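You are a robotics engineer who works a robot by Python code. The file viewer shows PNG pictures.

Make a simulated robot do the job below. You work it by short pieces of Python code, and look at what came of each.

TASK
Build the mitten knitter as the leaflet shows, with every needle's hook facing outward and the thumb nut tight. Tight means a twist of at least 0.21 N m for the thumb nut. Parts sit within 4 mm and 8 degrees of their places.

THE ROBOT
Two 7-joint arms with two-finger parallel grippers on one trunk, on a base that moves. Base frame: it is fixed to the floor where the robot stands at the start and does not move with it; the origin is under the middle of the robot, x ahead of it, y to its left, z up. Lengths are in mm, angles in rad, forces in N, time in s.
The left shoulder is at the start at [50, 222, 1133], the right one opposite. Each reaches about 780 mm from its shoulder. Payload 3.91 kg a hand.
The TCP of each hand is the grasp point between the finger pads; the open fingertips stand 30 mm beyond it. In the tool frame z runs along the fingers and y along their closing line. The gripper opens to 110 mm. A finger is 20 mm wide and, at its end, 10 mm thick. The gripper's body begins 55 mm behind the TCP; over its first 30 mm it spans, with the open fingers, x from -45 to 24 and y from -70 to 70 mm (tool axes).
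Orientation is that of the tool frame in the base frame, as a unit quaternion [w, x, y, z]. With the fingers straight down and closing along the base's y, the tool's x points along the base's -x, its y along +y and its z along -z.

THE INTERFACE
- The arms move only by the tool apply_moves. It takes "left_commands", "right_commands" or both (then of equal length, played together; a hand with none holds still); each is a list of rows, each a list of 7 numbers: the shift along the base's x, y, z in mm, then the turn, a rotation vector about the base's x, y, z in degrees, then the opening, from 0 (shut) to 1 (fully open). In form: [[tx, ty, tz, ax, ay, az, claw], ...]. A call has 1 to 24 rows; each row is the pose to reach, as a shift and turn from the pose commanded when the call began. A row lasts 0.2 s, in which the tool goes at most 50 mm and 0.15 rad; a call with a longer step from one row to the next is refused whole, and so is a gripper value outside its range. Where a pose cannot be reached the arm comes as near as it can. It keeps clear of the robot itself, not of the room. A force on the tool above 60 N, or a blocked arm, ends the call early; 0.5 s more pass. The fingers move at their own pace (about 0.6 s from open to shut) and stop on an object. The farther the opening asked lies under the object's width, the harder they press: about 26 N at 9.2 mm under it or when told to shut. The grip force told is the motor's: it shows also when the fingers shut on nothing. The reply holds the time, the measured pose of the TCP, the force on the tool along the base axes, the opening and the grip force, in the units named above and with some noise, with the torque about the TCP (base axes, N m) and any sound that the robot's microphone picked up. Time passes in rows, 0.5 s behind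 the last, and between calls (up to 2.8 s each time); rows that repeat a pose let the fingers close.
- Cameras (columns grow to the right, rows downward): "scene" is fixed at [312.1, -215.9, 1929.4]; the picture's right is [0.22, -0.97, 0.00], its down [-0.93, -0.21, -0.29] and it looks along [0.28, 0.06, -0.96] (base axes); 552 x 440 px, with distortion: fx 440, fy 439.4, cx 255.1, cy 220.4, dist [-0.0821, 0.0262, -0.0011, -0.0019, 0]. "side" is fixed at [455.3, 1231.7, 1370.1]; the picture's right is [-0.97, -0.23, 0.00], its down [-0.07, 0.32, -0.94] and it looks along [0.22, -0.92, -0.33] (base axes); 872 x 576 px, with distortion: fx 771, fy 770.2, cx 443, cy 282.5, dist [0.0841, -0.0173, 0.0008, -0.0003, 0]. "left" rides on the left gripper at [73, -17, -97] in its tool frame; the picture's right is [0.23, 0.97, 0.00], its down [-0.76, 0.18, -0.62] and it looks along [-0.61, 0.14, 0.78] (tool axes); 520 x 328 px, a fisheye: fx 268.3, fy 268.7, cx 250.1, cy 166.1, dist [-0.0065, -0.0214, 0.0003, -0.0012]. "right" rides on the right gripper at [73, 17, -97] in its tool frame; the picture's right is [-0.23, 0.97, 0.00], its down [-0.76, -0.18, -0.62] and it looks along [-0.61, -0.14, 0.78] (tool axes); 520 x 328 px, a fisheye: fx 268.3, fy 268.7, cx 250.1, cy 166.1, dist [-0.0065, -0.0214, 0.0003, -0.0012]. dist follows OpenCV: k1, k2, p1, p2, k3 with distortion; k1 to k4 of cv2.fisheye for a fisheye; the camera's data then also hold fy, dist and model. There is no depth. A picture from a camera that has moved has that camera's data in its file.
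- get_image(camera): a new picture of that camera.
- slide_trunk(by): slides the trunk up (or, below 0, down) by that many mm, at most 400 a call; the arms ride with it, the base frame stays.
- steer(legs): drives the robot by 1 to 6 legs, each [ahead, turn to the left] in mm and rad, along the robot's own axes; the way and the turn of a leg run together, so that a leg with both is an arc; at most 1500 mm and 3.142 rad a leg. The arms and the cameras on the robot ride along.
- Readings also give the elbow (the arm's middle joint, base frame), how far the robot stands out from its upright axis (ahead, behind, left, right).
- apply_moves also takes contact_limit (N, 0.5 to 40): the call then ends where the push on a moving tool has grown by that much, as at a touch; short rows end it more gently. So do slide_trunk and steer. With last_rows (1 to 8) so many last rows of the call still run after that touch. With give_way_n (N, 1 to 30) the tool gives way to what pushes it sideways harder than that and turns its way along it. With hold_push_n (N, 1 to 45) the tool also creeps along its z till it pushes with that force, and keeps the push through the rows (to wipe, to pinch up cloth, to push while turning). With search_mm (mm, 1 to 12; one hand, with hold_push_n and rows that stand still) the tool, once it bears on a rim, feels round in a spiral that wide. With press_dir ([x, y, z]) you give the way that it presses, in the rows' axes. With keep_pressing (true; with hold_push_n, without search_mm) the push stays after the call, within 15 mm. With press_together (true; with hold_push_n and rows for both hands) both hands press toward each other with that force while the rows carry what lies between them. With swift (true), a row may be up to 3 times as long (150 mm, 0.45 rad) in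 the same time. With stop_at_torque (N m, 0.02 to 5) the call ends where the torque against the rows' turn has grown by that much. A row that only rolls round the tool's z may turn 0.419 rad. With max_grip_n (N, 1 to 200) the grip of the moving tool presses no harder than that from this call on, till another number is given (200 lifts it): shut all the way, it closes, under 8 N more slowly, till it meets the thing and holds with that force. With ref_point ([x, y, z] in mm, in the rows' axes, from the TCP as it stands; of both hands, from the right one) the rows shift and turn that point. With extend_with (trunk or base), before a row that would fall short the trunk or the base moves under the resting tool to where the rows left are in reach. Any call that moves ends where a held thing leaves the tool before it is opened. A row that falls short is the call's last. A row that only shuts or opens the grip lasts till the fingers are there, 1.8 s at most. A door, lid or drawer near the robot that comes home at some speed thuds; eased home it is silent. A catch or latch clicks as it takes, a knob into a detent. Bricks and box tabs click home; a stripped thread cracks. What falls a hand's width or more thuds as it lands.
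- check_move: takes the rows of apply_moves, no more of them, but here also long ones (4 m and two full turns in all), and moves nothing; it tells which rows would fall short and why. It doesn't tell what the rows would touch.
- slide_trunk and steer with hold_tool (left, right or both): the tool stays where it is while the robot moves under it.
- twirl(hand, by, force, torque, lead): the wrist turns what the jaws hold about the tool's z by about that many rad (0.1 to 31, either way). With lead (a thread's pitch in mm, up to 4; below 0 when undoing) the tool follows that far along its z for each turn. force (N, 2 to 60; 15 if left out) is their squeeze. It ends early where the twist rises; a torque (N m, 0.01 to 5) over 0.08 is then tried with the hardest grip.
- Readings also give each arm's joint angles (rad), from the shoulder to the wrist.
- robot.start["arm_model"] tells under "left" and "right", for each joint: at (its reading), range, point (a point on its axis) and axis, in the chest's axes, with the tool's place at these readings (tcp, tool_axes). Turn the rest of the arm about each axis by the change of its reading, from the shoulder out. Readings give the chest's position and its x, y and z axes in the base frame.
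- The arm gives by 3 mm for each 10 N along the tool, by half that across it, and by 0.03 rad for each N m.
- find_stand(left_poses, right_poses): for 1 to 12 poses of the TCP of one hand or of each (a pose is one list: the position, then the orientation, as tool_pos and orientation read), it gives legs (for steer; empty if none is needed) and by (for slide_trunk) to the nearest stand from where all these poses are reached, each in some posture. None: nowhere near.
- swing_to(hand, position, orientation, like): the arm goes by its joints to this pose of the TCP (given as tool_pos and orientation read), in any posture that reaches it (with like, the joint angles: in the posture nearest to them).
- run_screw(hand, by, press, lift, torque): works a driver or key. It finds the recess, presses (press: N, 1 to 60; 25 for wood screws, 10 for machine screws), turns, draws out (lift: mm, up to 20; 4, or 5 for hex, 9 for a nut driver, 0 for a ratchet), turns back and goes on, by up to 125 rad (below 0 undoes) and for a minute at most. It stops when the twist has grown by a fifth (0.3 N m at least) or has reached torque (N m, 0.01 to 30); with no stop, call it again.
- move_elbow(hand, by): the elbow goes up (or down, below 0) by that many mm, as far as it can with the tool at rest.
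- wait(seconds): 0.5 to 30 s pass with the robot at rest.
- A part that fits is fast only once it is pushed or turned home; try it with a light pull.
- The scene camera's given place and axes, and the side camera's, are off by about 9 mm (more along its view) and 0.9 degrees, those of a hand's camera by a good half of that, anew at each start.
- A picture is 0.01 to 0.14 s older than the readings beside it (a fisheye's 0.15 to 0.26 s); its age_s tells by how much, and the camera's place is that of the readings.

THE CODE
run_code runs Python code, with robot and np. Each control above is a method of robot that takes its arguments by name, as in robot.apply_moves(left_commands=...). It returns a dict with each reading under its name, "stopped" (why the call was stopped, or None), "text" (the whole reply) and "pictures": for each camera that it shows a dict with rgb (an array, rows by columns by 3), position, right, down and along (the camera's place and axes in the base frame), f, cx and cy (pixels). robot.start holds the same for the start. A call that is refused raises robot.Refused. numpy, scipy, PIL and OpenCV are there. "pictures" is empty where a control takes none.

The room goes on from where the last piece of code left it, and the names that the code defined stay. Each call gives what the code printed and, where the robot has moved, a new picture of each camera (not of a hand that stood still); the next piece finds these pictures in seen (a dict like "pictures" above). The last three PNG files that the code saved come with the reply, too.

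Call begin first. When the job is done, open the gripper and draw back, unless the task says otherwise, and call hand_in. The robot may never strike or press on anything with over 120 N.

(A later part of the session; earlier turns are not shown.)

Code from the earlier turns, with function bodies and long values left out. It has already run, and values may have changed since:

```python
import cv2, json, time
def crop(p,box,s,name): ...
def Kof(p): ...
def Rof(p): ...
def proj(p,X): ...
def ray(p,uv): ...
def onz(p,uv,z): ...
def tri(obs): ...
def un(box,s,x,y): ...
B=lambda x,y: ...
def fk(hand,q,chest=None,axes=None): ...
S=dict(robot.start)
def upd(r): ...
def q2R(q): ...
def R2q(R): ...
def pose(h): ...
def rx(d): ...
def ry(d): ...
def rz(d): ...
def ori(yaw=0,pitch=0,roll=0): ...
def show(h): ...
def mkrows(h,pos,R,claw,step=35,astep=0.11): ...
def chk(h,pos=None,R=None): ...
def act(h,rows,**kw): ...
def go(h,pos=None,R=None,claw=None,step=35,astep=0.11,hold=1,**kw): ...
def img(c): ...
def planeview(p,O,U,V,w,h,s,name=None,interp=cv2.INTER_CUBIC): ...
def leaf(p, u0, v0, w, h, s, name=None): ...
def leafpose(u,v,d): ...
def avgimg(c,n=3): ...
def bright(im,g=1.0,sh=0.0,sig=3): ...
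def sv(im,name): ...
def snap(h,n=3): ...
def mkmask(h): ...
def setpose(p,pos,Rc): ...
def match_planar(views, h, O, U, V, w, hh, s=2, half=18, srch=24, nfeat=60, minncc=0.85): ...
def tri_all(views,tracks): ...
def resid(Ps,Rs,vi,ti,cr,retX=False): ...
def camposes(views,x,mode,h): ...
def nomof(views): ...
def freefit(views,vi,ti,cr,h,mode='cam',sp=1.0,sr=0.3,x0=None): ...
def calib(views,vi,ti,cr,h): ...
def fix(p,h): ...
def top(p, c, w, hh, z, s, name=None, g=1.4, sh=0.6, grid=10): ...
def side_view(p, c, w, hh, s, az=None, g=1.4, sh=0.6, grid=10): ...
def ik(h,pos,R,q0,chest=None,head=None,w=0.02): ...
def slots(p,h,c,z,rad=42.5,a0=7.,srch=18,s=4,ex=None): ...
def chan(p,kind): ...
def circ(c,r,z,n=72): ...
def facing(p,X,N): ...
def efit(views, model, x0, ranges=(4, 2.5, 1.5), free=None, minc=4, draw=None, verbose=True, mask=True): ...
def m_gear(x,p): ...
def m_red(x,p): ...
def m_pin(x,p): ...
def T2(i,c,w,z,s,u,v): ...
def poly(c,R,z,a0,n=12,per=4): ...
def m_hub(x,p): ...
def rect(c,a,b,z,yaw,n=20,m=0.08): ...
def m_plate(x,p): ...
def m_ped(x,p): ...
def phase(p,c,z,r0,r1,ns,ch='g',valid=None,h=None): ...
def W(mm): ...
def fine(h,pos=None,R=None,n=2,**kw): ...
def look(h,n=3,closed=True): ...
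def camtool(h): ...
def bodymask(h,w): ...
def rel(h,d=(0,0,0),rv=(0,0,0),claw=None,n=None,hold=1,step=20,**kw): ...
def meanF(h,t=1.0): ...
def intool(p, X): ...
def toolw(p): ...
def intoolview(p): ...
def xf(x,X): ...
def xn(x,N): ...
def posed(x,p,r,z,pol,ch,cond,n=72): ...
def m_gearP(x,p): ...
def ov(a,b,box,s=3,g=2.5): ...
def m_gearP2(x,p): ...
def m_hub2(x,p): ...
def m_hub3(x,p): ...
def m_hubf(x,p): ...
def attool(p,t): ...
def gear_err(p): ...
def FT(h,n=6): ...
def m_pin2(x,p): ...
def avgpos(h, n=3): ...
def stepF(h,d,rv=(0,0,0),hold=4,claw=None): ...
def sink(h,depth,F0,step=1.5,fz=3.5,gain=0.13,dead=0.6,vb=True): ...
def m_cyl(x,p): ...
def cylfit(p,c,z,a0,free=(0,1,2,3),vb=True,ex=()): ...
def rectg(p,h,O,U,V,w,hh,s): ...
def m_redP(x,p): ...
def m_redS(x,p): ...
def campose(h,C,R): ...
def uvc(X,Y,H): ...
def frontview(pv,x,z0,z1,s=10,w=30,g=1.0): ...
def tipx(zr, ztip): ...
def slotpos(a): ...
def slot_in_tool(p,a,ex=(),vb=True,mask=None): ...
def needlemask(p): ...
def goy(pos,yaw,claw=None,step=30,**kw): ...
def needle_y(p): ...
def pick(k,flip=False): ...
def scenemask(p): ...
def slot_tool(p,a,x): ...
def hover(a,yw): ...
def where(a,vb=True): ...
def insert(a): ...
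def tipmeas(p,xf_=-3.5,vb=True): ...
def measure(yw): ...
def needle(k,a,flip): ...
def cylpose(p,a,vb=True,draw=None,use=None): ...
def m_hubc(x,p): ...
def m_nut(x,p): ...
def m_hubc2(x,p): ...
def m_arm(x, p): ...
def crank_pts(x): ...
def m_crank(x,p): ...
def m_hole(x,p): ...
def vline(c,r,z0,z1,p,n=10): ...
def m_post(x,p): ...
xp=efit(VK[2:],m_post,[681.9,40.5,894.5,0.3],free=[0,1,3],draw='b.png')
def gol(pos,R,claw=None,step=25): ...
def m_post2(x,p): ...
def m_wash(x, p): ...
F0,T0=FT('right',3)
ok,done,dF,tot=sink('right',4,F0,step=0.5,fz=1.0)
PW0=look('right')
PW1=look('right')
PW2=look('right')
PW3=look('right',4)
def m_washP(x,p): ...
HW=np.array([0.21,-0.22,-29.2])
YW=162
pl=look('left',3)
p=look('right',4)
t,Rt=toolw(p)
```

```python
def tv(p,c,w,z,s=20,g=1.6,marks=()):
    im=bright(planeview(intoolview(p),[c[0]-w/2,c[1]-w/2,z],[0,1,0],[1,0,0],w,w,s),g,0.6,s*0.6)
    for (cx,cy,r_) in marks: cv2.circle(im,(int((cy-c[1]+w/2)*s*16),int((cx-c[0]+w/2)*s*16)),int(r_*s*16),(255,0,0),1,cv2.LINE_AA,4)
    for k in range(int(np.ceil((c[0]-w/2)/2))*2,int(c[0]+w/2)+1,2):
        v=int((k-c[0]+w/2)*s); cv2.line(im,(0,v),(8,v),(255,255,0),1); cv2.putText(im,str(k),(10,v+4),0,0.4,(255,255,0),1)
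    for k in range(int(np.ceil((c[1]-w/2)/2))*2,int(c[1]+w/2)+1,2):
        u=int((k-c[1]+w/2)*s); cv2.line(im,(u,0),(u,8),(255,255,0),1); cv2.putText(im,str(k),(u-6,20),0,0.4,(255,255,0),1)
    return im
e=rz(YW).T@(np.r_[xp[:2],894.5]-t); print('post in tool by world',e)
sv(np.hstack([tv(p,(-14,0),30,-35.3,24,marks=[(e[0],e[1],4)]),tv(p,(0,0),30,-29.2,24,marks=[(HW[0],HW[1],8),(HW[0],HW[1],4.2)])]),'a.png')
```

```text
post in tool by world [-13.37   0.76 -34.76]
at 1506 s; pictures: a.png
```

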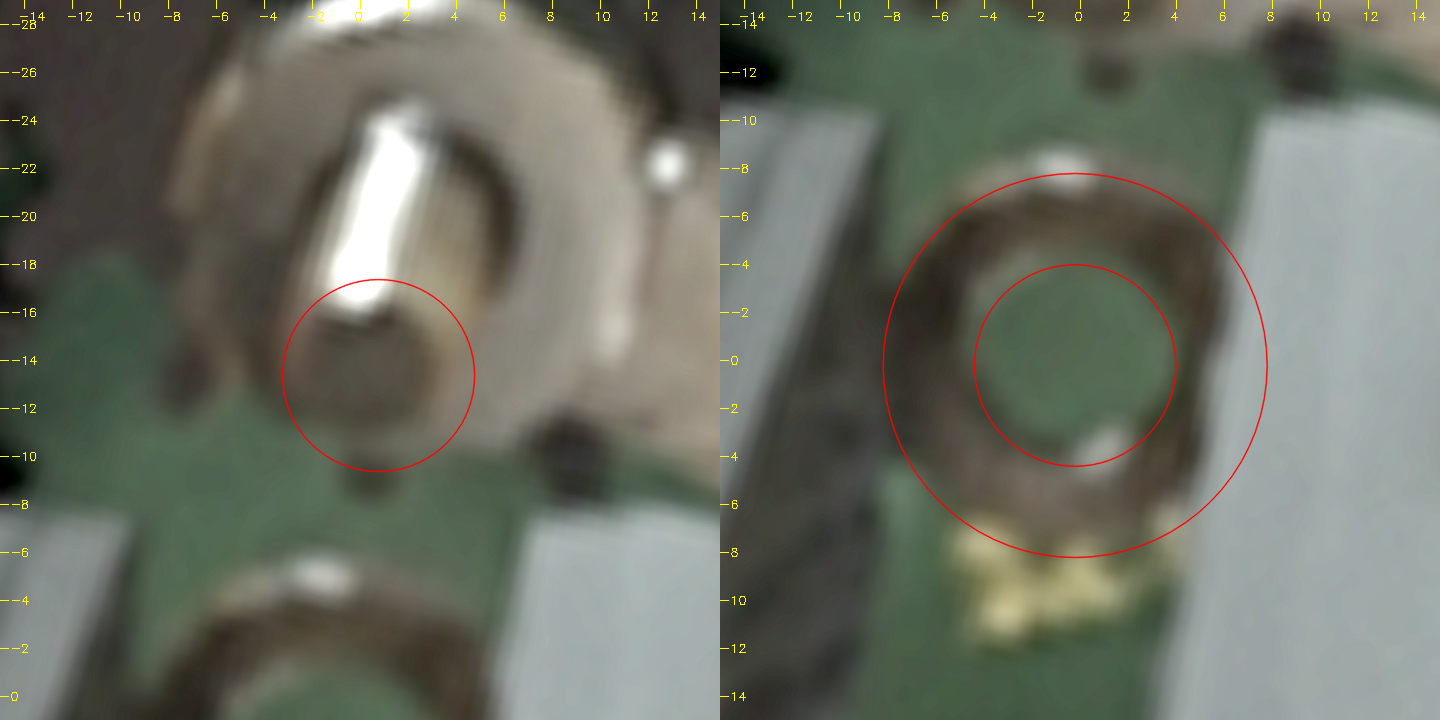

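```python
HW=np.array([0.0,-0.45,-29.2])
rel('right',rz(YW)@[-13.8,0.6,0],n=3,hold=2); rel('right',(0,0,-3),n=2,hold=2)
def wview(zp=-32):
    global pl,p,t
    pl=look('left',3); p=look('right',4); t,Rt=toolw(p); print(t,pose('right')[0])
    sv(np.hstack([side_view(pl,(681.2,43,892),30,30,24,g=1.8),tv(p,(0,0),30,zp,24,marks=[(HW[0],HW[1],3)])]),'a.png')
wview()
```

```text
[681.99  41.31 928.03] [681.9  42.  928.2]
at 1509 s; pictures: scene, right, side, a.png
```

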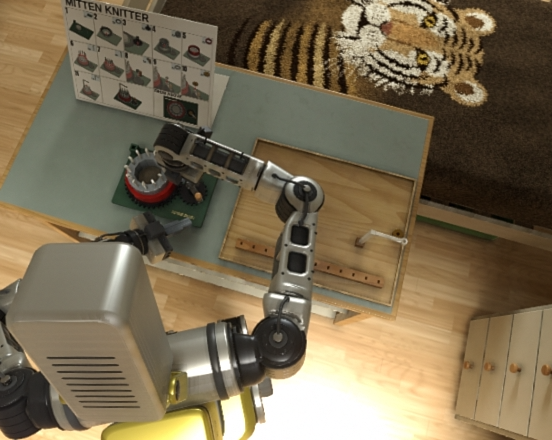

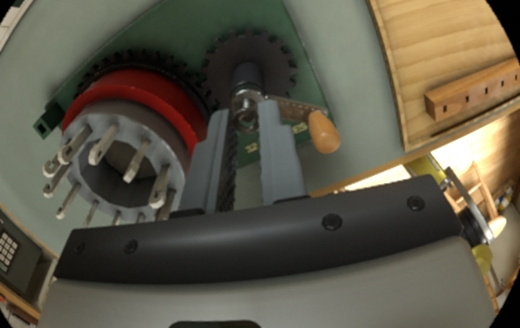

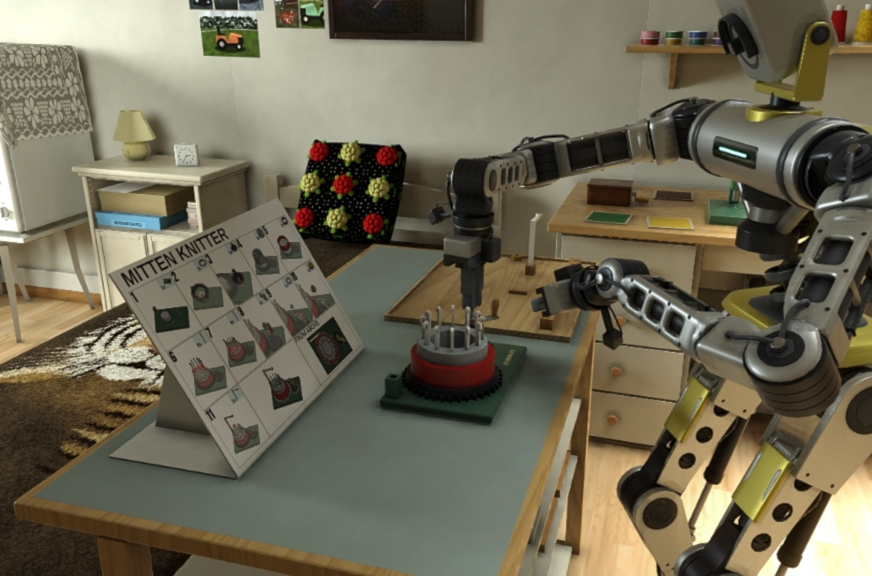

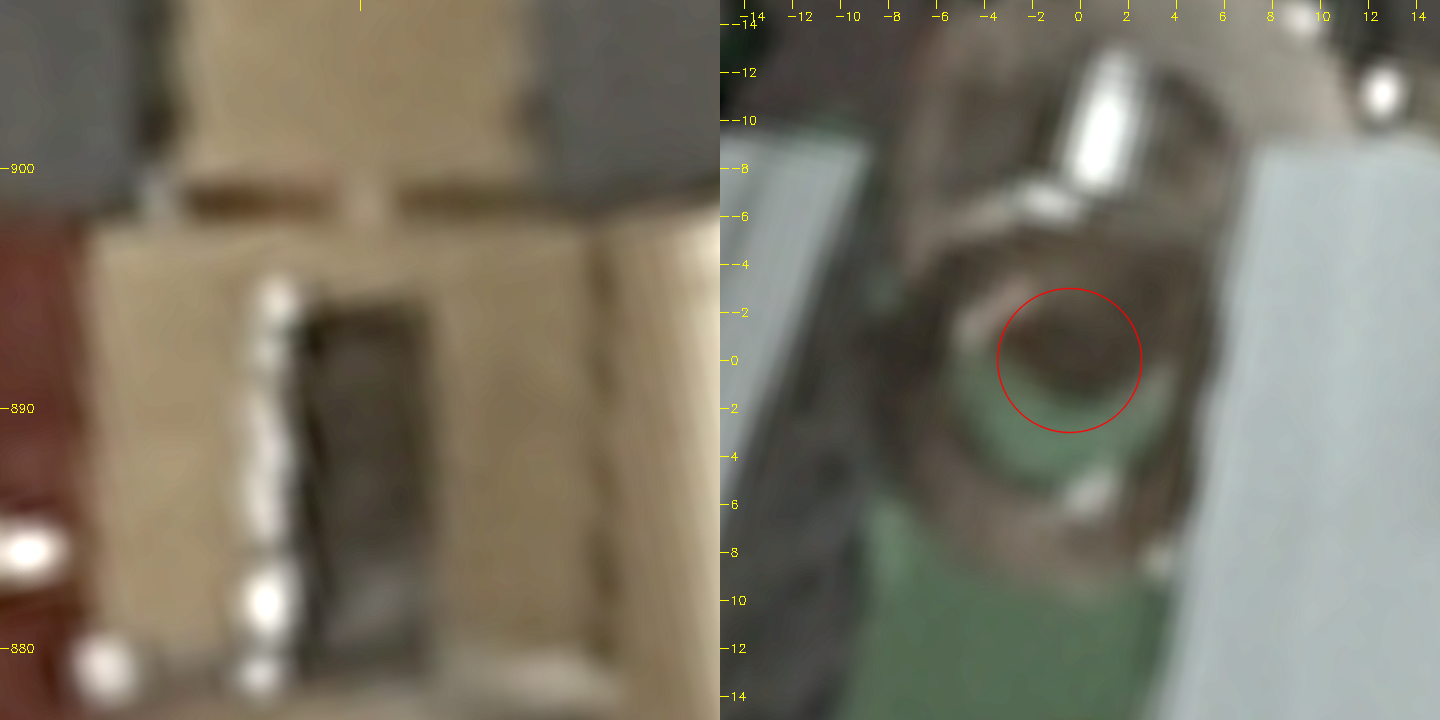

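```python
F0,T0=FT('right',3)
rel('right',rz(YW)@[-0.6,0,-2.2],n=2,hold=2); print(meanF('right')-F0)
wview(-31)
```

```text
[ 0.26 -0.07  0.15]
[682.44  41.07 924.89] [682.1  41.3 924.4]
at 1513 s; pictures: scene, side, a.png
```

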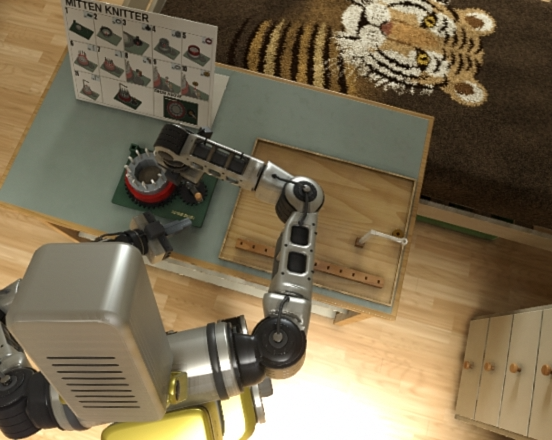

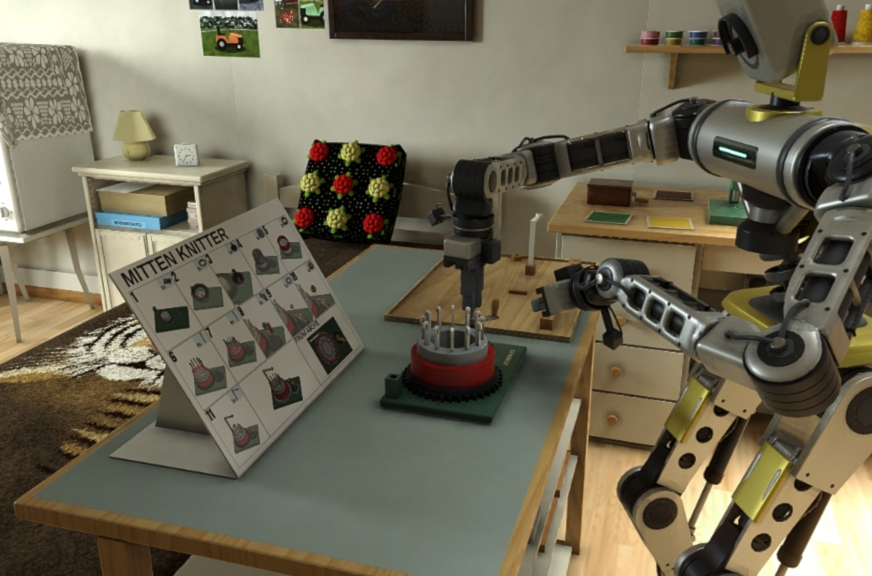

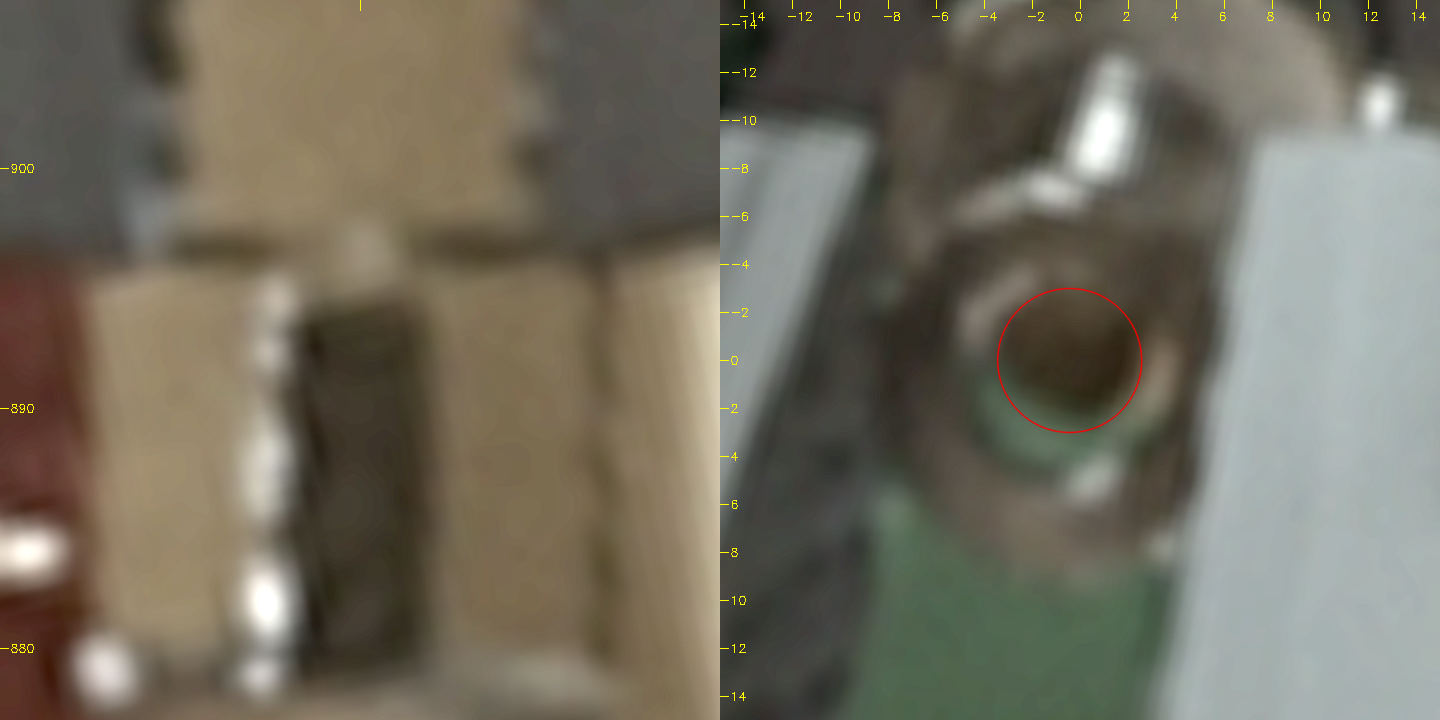

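```python
F,T=stepF('right',rz(YW)@[-0.55,0,-0.4]); print(F-F0)
ok,done,dF,tot=sink('right',5,F0,step=0.6,fz=1.6,dead=0.5); print(ok,done,dF,tot)
wview(-28)
```

```text
[ 0.25 -0.08 -0.08]
  2.4 [682.7  41.6 921.7] [-0.78  0.22  1.65] [ 0.   -0.01  0.02]
   relieved [682.6  41.6 921.7] [-0.95  0.48  1.38]
  3.0 [682.1  41.2 921.8] [-0.77  0.09  0.94] [0.   0.04 0.  ]
  3.6 [682.1  41.2 921.8] [-0.75  0.27 -0.13] [0.01 0.06 0.01]
  5.0 [682.6  40.9 919.5] [-0.17 -0.36 -0.05] [-0.01  0.02  0.  ]
True 5.0 [-0.17 -0.36 -0.05] [-0.51  0.16]
[682.91  40.12 919.56] [682.6  40.9 919.5]
at 1526 s; pictures: scene, right, side, a.png
```

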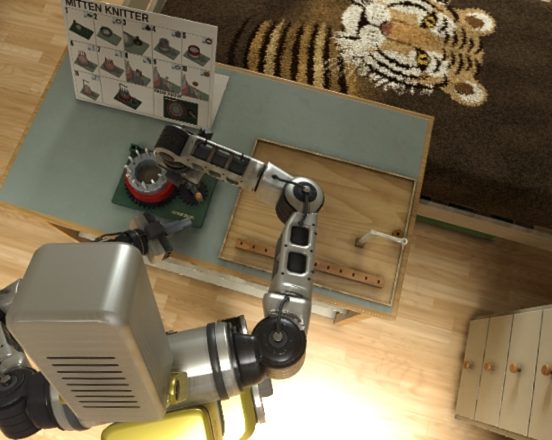

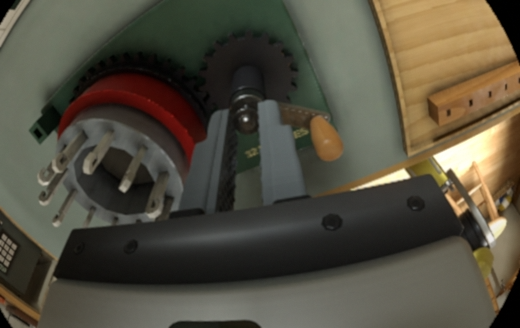

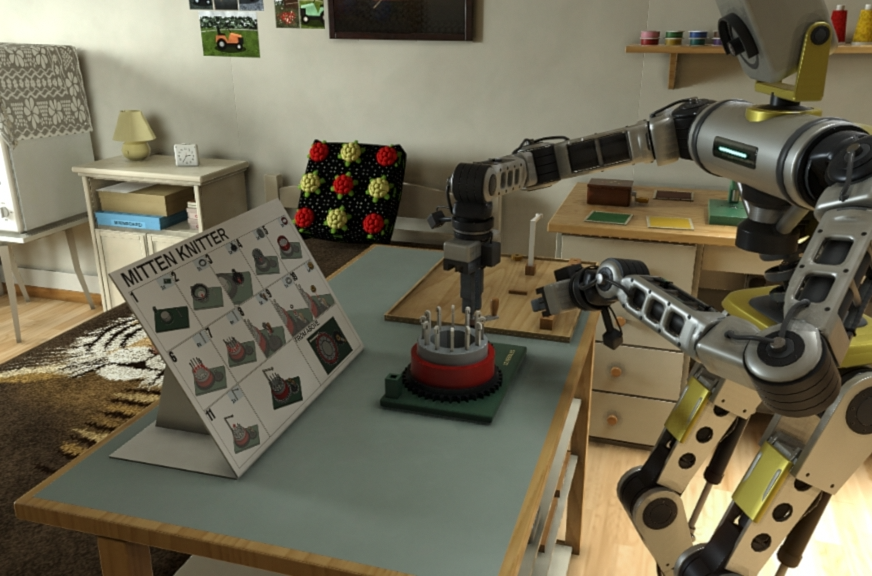

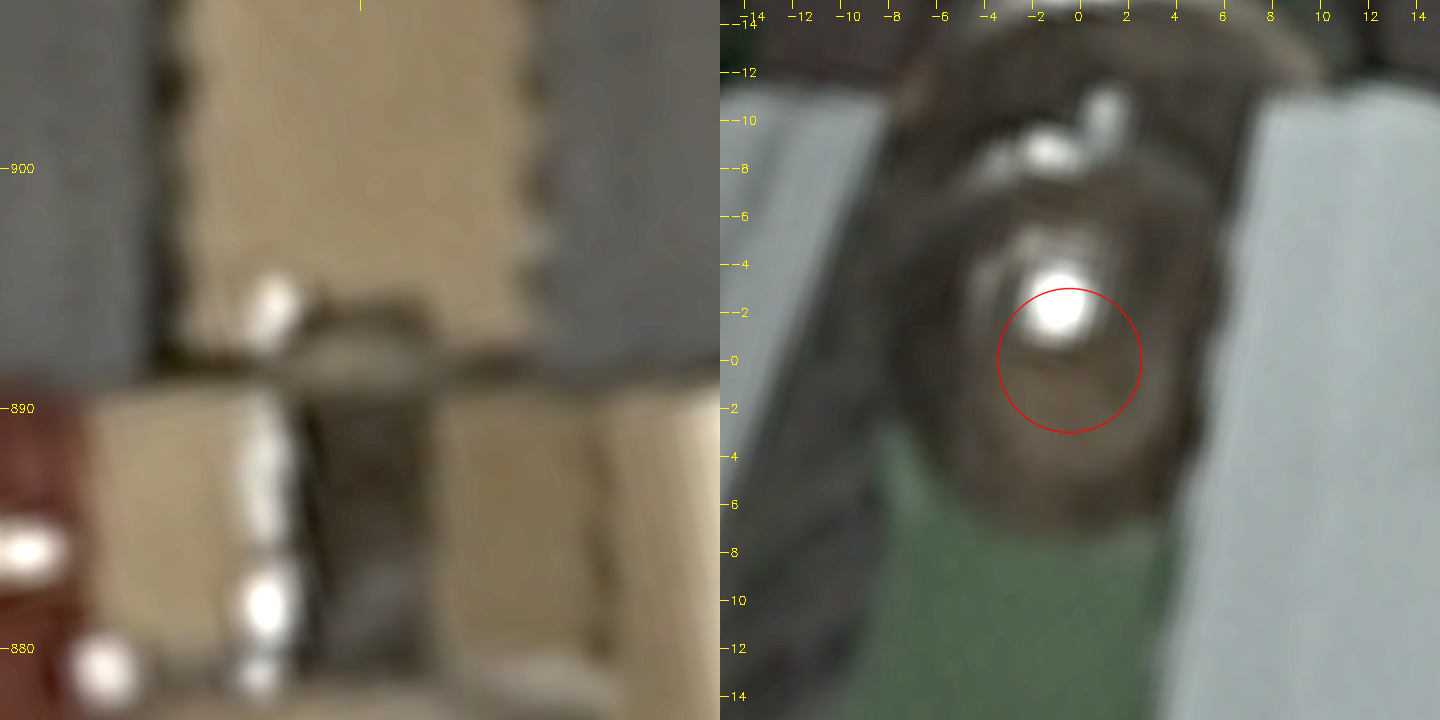

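```python
ok,done,dF,tot=sink('right',9,F0,step=1.5,fz=1.8,dead=0.5); print(ok,done,dF,tot)
assert ok
ok,done,dF,tot=sink('right',6,F0,step=0.6,fz=1.5,dead=0.5); print(ok,done,dF,tot)
zt=pose('right')[0][2]; assert (not ok) and zt<910.5
rel('right',(0,0,0.8),n=1,hold=1)
rel('right',claw=W(22),n=1,hold=3)
r=rel('right',(0,0,30),step=6,contact_limit=3,max_grip_n=200)
pl=look('left',3); p=look('right',3); show('right')
sv(np.hstack([side_view(pl,(681.2,43,885),50,50,14,g=1.8),bright(cv2.resize(p['rgb'][40:140,195:305],None,fx=7,fy=7,interpolation=cv2.INTER_CUBIC),1.6)]),'a.png')
```

```text
9.0 [681.8  40.9 910.1] [-0.14  0.13 -0.11] [0.03 0.   0.  ]
True 9.0 [-0.14  0.13 -0.11] [0. 0.]
  1.8 [683.5  41.9 909.2] [ 0.84 -0.3   0.77] [ 0.   -0.01  0.  ]
  3.0 [682.6  40.5 908. ] [1.   0.21 1.05] [ 0.02 -0.04  0.02]
  3.6 [682.3  39.8 908.4] [0.5  0.9  1.79] [ 0.06 -0.01 -0.02]
   relieved [682.5  39.9 908.4] [-1.49  0.41  2.91]
False 3.6 [-1.49  0.41  2.91] [0.3  0.11]
right t 1544.8 p [683.4  39.8 938.3] ypr [162.28   0.08   0.24] F [1.1, -0.4, -0.5] T [0.01, 0.03, -0.01] w 22.2 g 0.0 stop None
   q [1.312, 0.438, -1.307, 1.47, 1.323, -1.698, -1.422] elb [618.9, -237.9, 1097.7] base [193.1, -65.4, 0.428] chest [191.0, -67.9, 1163.1]
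at 1545 s; pictures: scene, right, side, a.png
```

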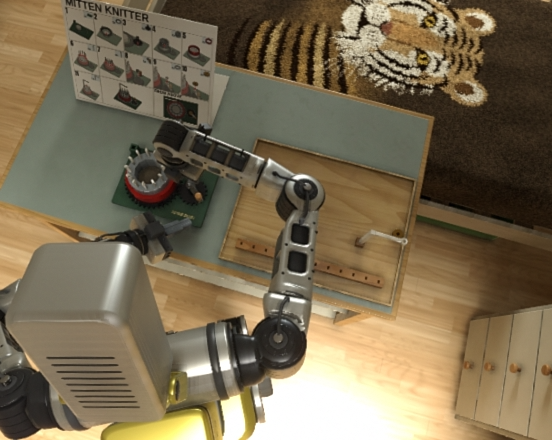

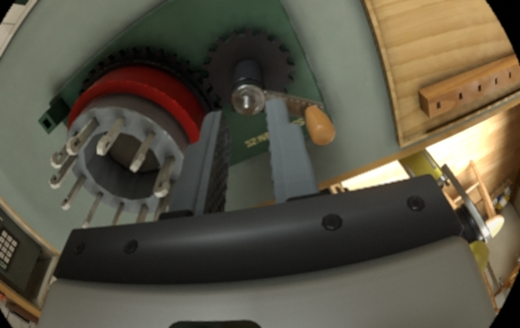

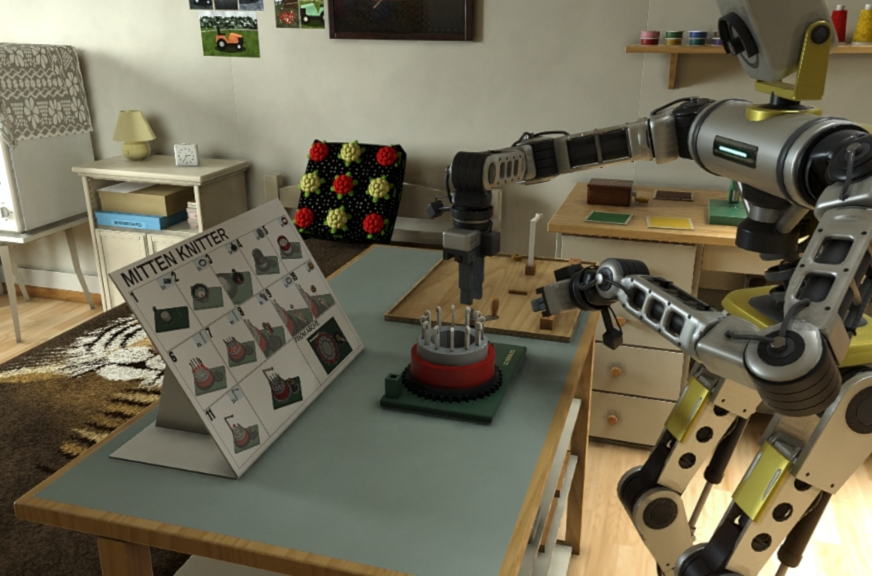

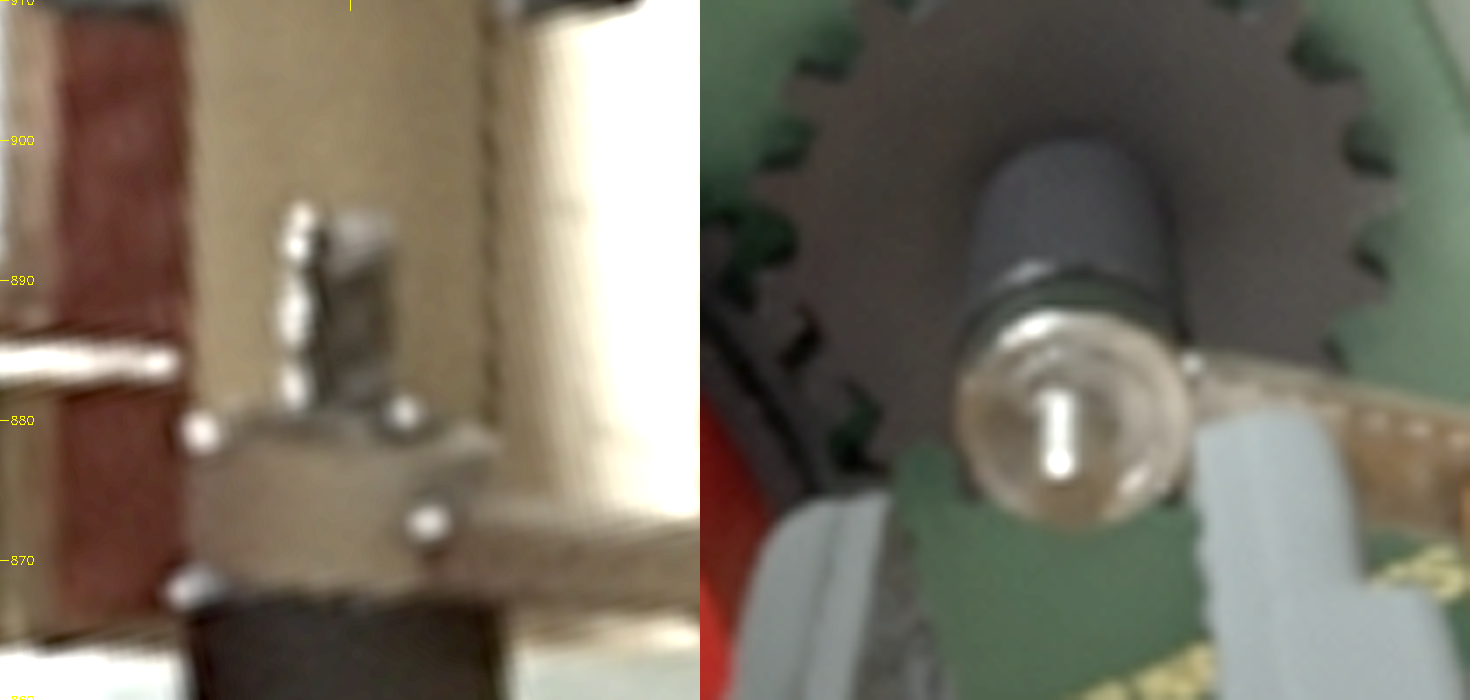

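```python
goy((690,20,1000),162,claw=W(110))
goy((700,-200,1020),80)
VG=[]
for pos,yw in [((680,-420,1030),0),((650,-470,1020),0),((660,-500,1010),-45),((640,-500,1010),-94)]:
    goy(pos,yw); VG.append(look('right'))
sv(np.vstack([np.hstack([bright(p['rgb'],1.1) for p in VG[i:i+2]]) for i in range(0,len(VG),2)]),'a.png')
sv(np.hstack([top(p,(640,-462),130,60,934,6,g=1.0) for p in VG[:2]]+[]),'b.png')
sv(np.hstack([top(p,(640,-462),130,60,934,6,g=1.0) for p in VG[2:]]+[]),'c.png')
show('right')
```

```text
right t 1559.7 p [ 641.4 -499.4 1010.9] ypr [-94.13   0.01  -0.32] F [-0.4, -0.3, 0.7] T [0.0, 0.03, 0.01] w 109.7 g 0.0 stop None
   q [1.271, 1.984, -1.276, 1.766, 1.691, -1.569, 1.868] elb [356.5, -547.2, 1201.1] base [193.1, -65.4, 0.428] chest [191.4, -68.6, 1163.8]
at 1560 s; pictures: scene, right, side, a.png, b.png, c.png
```

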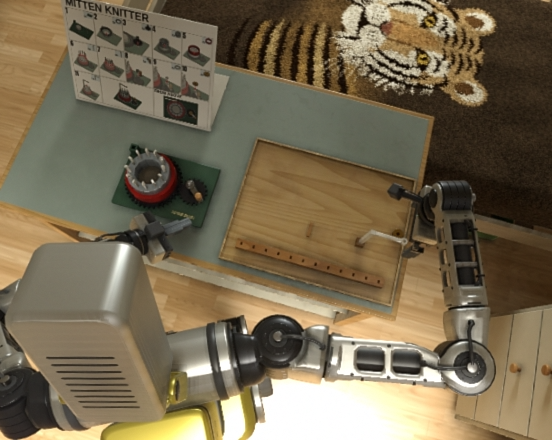

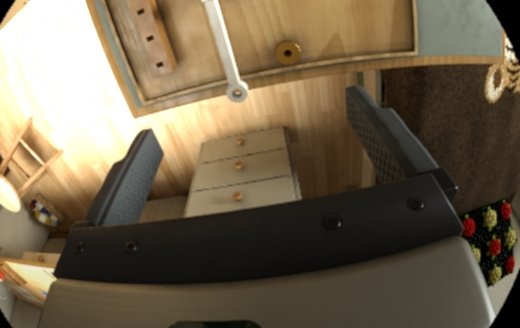

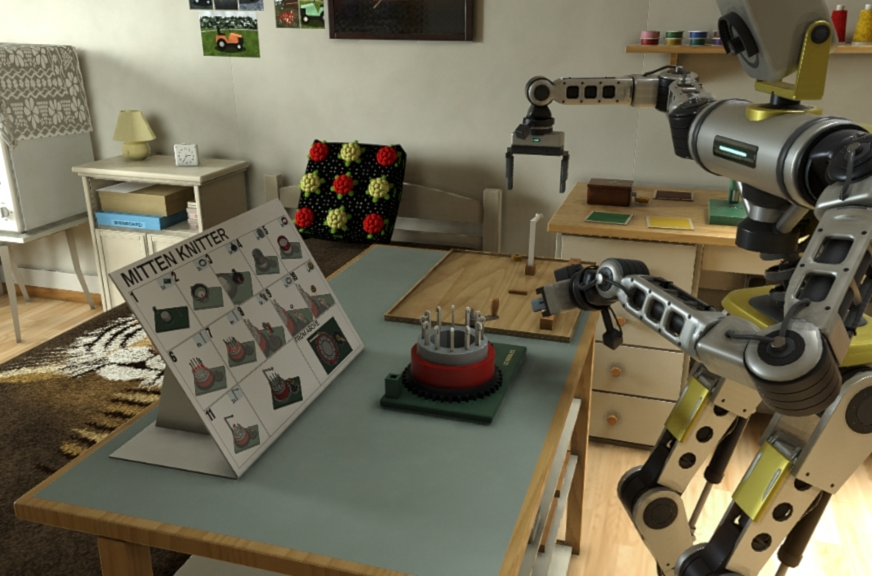

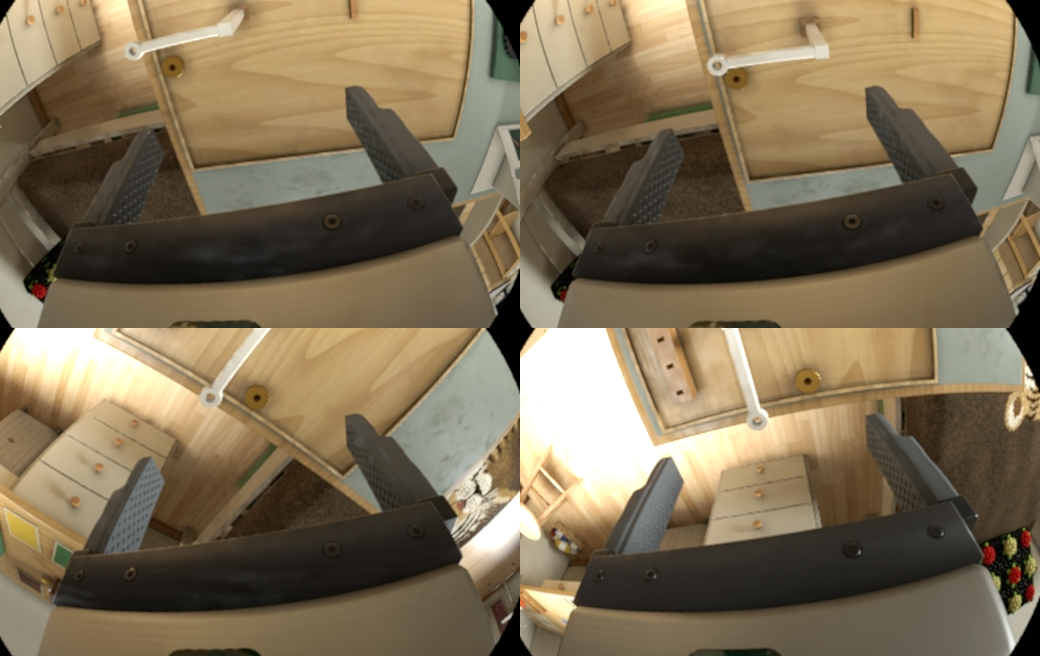

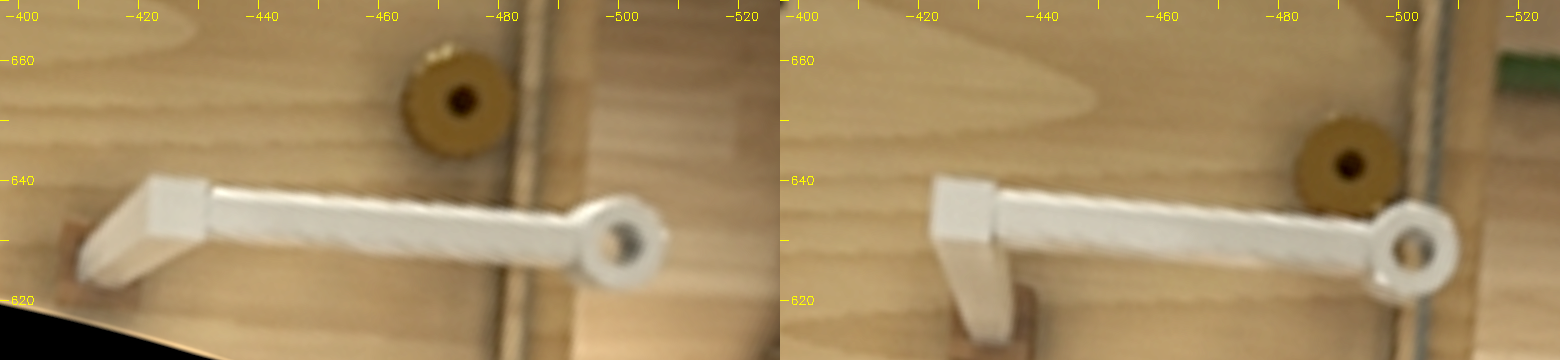

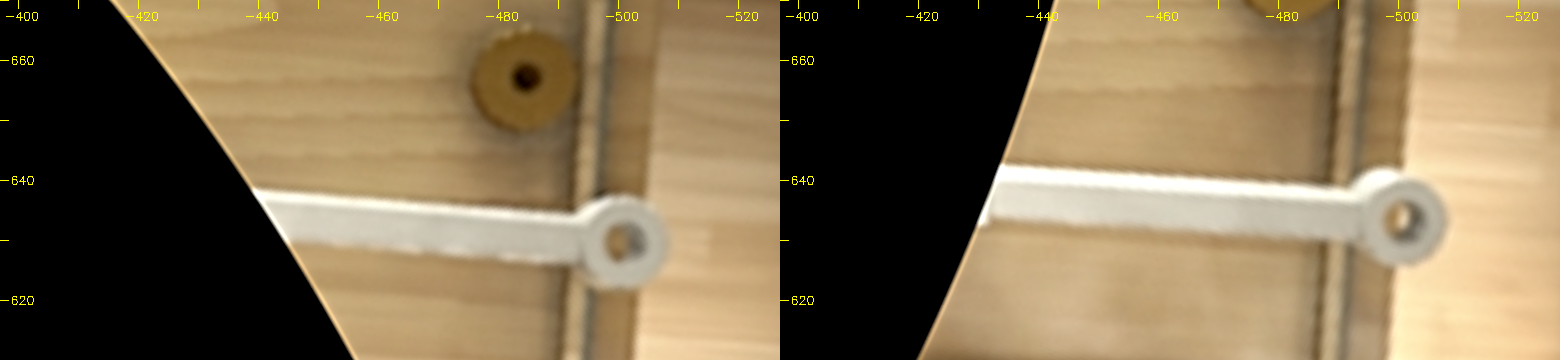

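```python
def rep(p,xy,z): return proj(p,np.r_[xy,z])[0]
E,er=tri([(p,rep(p,xy,934)) for p,xy in zip(VG,[(629.7,-501),(628.8,-502.7),(629.6,-501.3),(633.2,-500.9)])]); print('eye top',E,er)
G,er=tri([(p,rep(p,xy,934)) for p,xy in zip(VG[:2],[(635.5,-426.5),(635.3,-427.6)])]); print('post top',G,er)
def m_eye(x,p):
    X,N=circ(x[:2],x[3],x[2],48); k=(facing(p,X,N)<0)&~((N[:,1]>0.75)); return [(X,N,-1,'b',k)]
xe_=efit(VG,m_eye,np.r_[E,7.3],ranges=(2.5,1.5,1.5))
gp=np.array([np.r_[G[:2]+(E[:2]-G[:2])*s,z] for s in np.linspace(-0.07,1.1,40) for z in (E[2],E[2]-8)]+[np.r_[G[:2],z] for z in np.linspace(810,E[2],20)])
def clear(tcp,R,w=40):
    q=(gp-tcp)@R # tool axes
    def box(lo,hi): return np.linalg.norm(np.maximum(np.maximum(np.array(lo)-q,q-np.array(hi)),0),axis=1).min()
    return round(box([-45,-72,-105],[26,72,-55])-5,1),round(box([-12,-w/2-20,-55],[12,w/2+20,30])-5,1),round(box([25,-10,-150],[100,45,-70])-5,1),round(box([-50,-50,-240],[50,50,-105])-5,1)
NUT=np.array([680.1,-516.3,818.4])
for tl in (15,20,25,30):
    R=ori(-94,-tl); tip=np.r_[NUT[:2],806.4+10*np.sin(np.radians(tl))+1]; tcp=tip-30*R[:,2]
    print(tl,R[:,2].round(2),tcp,'final',clear(tcp,R),'vertical path',np.min([clear(tcp+[0,0,h],R) for h in range(0,140,5)],0),'axial',np.min([clear(tcp-h*R[:,2],R) for h in range(0,140,5)],0),round(ik('right',tcp,R,np.array(S['right_joint angles']))[1],1))
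```

```text
eye top [ 630.85 -505.12  924.48] [0.72, 0.52, 1.25, 0.94]
post top [ 636.18 -427.04  930.44] [0.23, 0.24]
fit [ 630.31 -504.15  926.44    8.13] n 69 med 0.23
15 [ 0.02  0.26 -0.97] [ 679.56 -524.05  838.97] final (np.float64(-3.5), np.float64(20.6), np.float64(34.9), np.float64(19.4)) vertical path [-5.   4.9 34.9 19.4] axial [-3.5 13.4 34.9 19.4] 0.0
20 [ 0.02  0.34 -0.94] [ 679.38 -526.54  839.01] final (np.float64(5.0), np.float64(24.7), np.float64(34.9), np.float64(23.2)) vertical path [-0.5  4.9 34.9 23.2] axial [ 5.  21.  34.9 23.2] 0.0
25 [ 0.03  0.42 -0.91] [ 679.22 -528.95  838.82] final (np.float64(13.2), np.float64(30.2), np.float64(34.9), np.float64(27.7)) vertical path [ 7.3  4.9 34.9 27.7] axial [13.2 28.7 34.9 27.7] 0.0
30 [ 0.03  0.5  -0.87] [ 679.05 -531.26  838.38] final (np.float64(20.9), np.float64(36.5), np.float64(35.0), np.float64(33.3)) vertical path [14.9  4.9 35.  33.3] axial [20.9 36.2 35.  33.3] 0.0
at 1560 s; pictures: none, as the robot has not moved
```

```python
TL=28; RN=ori(-94,-TL); tipz=806.4+10*np.sin(np.radians(TL))+1.0
tcpN=np.r_[NUT[:2]+(rz(-4)@[0,3,0])[:2],tipz]-30*RN[:,2]
def gor(pos,R,claw=None,step=25,**kw):
    c=chk('right',pos,R)
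    if 'every' not in c: raise RuntimeError(c)
    r=go('right',pos,R,claw=claw,step=step,**kw)
    if r['stopped']: raise RuntimeError(r['stopped'])
    return r
print([clear(tcpN+[dx,-0.07*dx,22],RN) for dx in (0,30,60,90)])
gor((740,-500,1000),ori(-94,-10),claw=W(42))
gor(tcpN+[80,-5,100],RN); gor(tcpN+[80,-5,22],RN,step=15)
p0=look('right')
gor(tcpN+[0,0,22],RN,step=8,contact_limit=3)
p=look('right'); show('right')
def m_nut2(x,p):
    X,N=circ(x[:2],x[4],x[2]); X2,N2=circ(x[:2],x[3],x[2])
    return [(X2,N2,1,'r',np.ones(len(X2),bool))]
xn_=efit([p],m_nut,[680.1,-516.3,818.4,3.7],free=[0,1,3]); t,Rt=toolw(p); print(t,tcpN)
sv(top(p,NUT,80,80,818.4,9,g=1.1),'a.png')
```

```text
[(np.float64(9.2), np.float64(20.9), np.float64(39.1), np.float64(48.7)), (np.float64(11.3), np.float64(41.6), np.float64(67.4), np.float64(56.5)), (np.float64(35.6), np.float64(69.0), np.float64(96.8), np.float64(75.6)), (np.float64(64.6), np.float64(97.9), np.float64(126.5), np.float64(99.9))]
right t 1568.5 p [ 679.3 -528.1  860.2] ypr [-94.32 -27.85  -0.24] F [1.2, 0.2, -0.3] T [0.0, -0.01, 0.02] w 41.5 g 0.1 stop None
   q [0.716, 1.686, -1.44, 1.086, 2.559, -1.178, 1.089] elb [443.5, -526.6, 1176.3] base [193.1, -65.4, 0.428] chest [191.4, -68.6, 1163.8]
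fit [ 680.37 -516.02  818.4     3.99] n 72 med 0.15
[ 679.73 -528.03  860.19] [ 679.33 -527.36  838.58]
at 1569 s; pictures: scene, right, side, a.png
```

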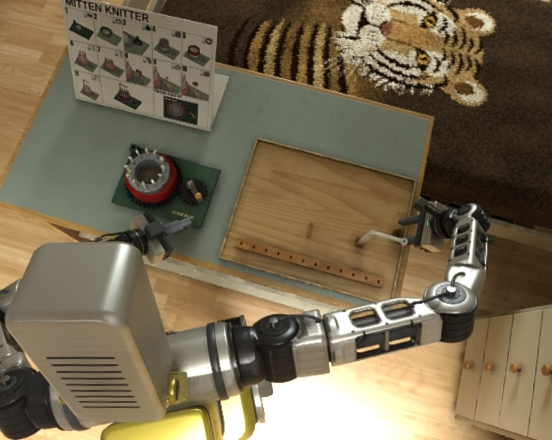

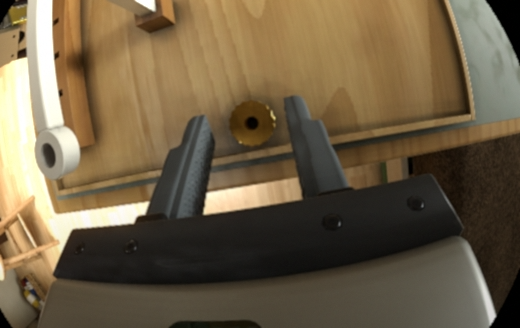

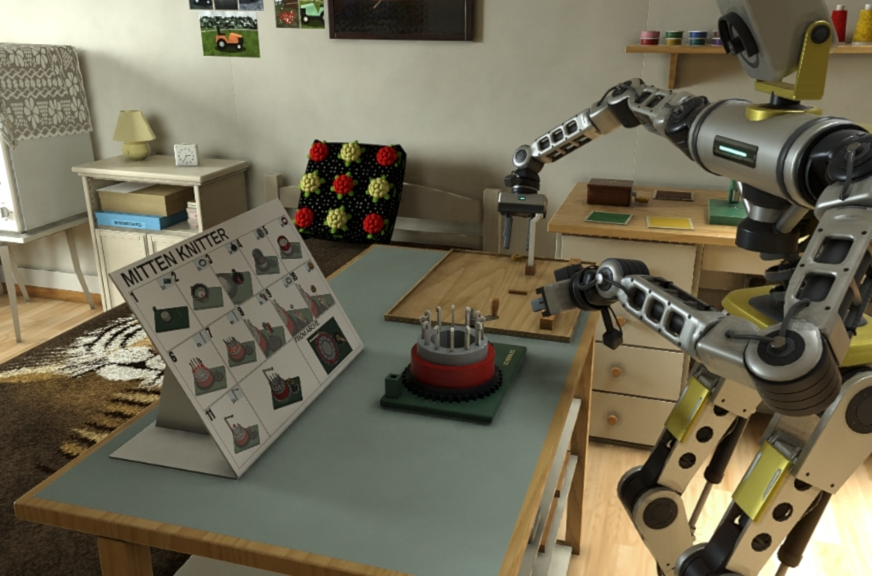

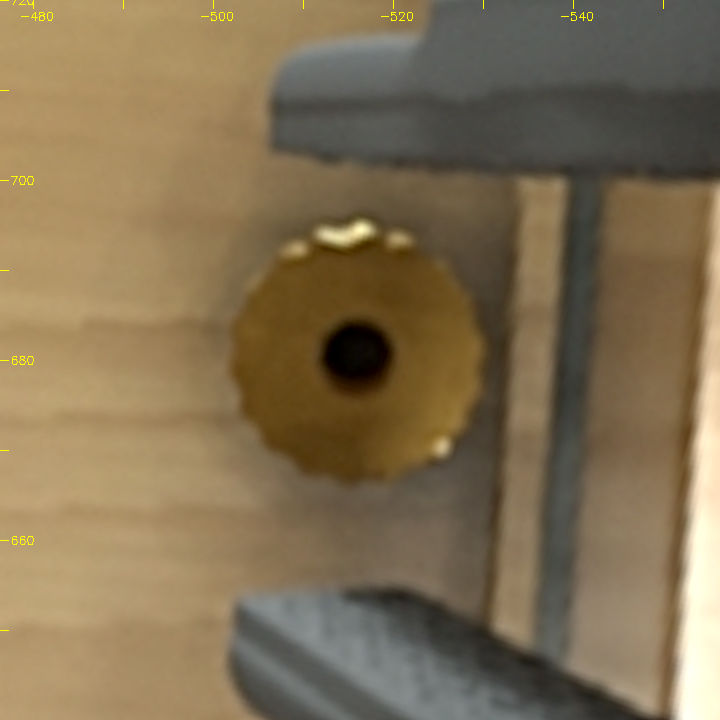

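```python
F0,T0=FT('right',3)
d=tcpN+np.r_[xn_[:2]-NUT[:2],0]-t
r=rel('right',d,step=3,contact_limit=3,claw=W(38)); assert not r['stopped']
p=look('right'); t,Rt=toolw(p); print(t,meanF('right')-F0)
rel('right',claw=W(30),n=2,hold=1); rel('right',claw=0,n=1,hold=3); print(meanF('right')-F0); show('right')
PN1=look('right')
r=rel('right',(0,2,4),n=3,hold=2); print(FT('right',3)[0]-F0)
PN2=look('right'); show('right')
sv(np.hstack([bright(cv2.resize(q['rgb'][60:190,180:320],None,fx=4,fy=4,interpolation=cv2.INTER_CUBIC),1.3) for q in (p,PN1,PN2)]),'a.png')
```

```text
[ 679.46 -528.19  839.58] [ 0.04 -0.16 -0.07]
[0.31 0.07 0.01]
right t 1576.7 p [ 678.7 -527.7  839.4] ypr [-94.32 -27.85  -0.24] F [-0.5, 0.2, -0.3] T [0.0, 0.01, 0.03] w 25.4 g 25.9 stop None
   q [0.695, 1.635, -1.473, 1.038, 2.599, -1.15, 1.047] elb [454.9, -521.2, 1163.3] base [193.1, -65.4, 0.428] chest [191.5, -68.7, 1163.8]
[ 0.42 -0.22 -0.54]
right t 1580.3 p [ 679.6 -525.6  843.5] ypr [-94.32 -27.85  -0.24] F [-0.3, 0.3, -0.1] T [-0.04, 0.02, 0.0] w 25.4 g 25.7 stop None
   q [0.696, 1.648, -1.466, 1.059, 2.59, -1.147, 1.059] elb [449.6, -524.1, 1170.6] base [193.1, -65.4, 0.428] chest [191.5, -68.7, 1163.8]
at 1580 s; pictures: scene, right, side, a.png
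```

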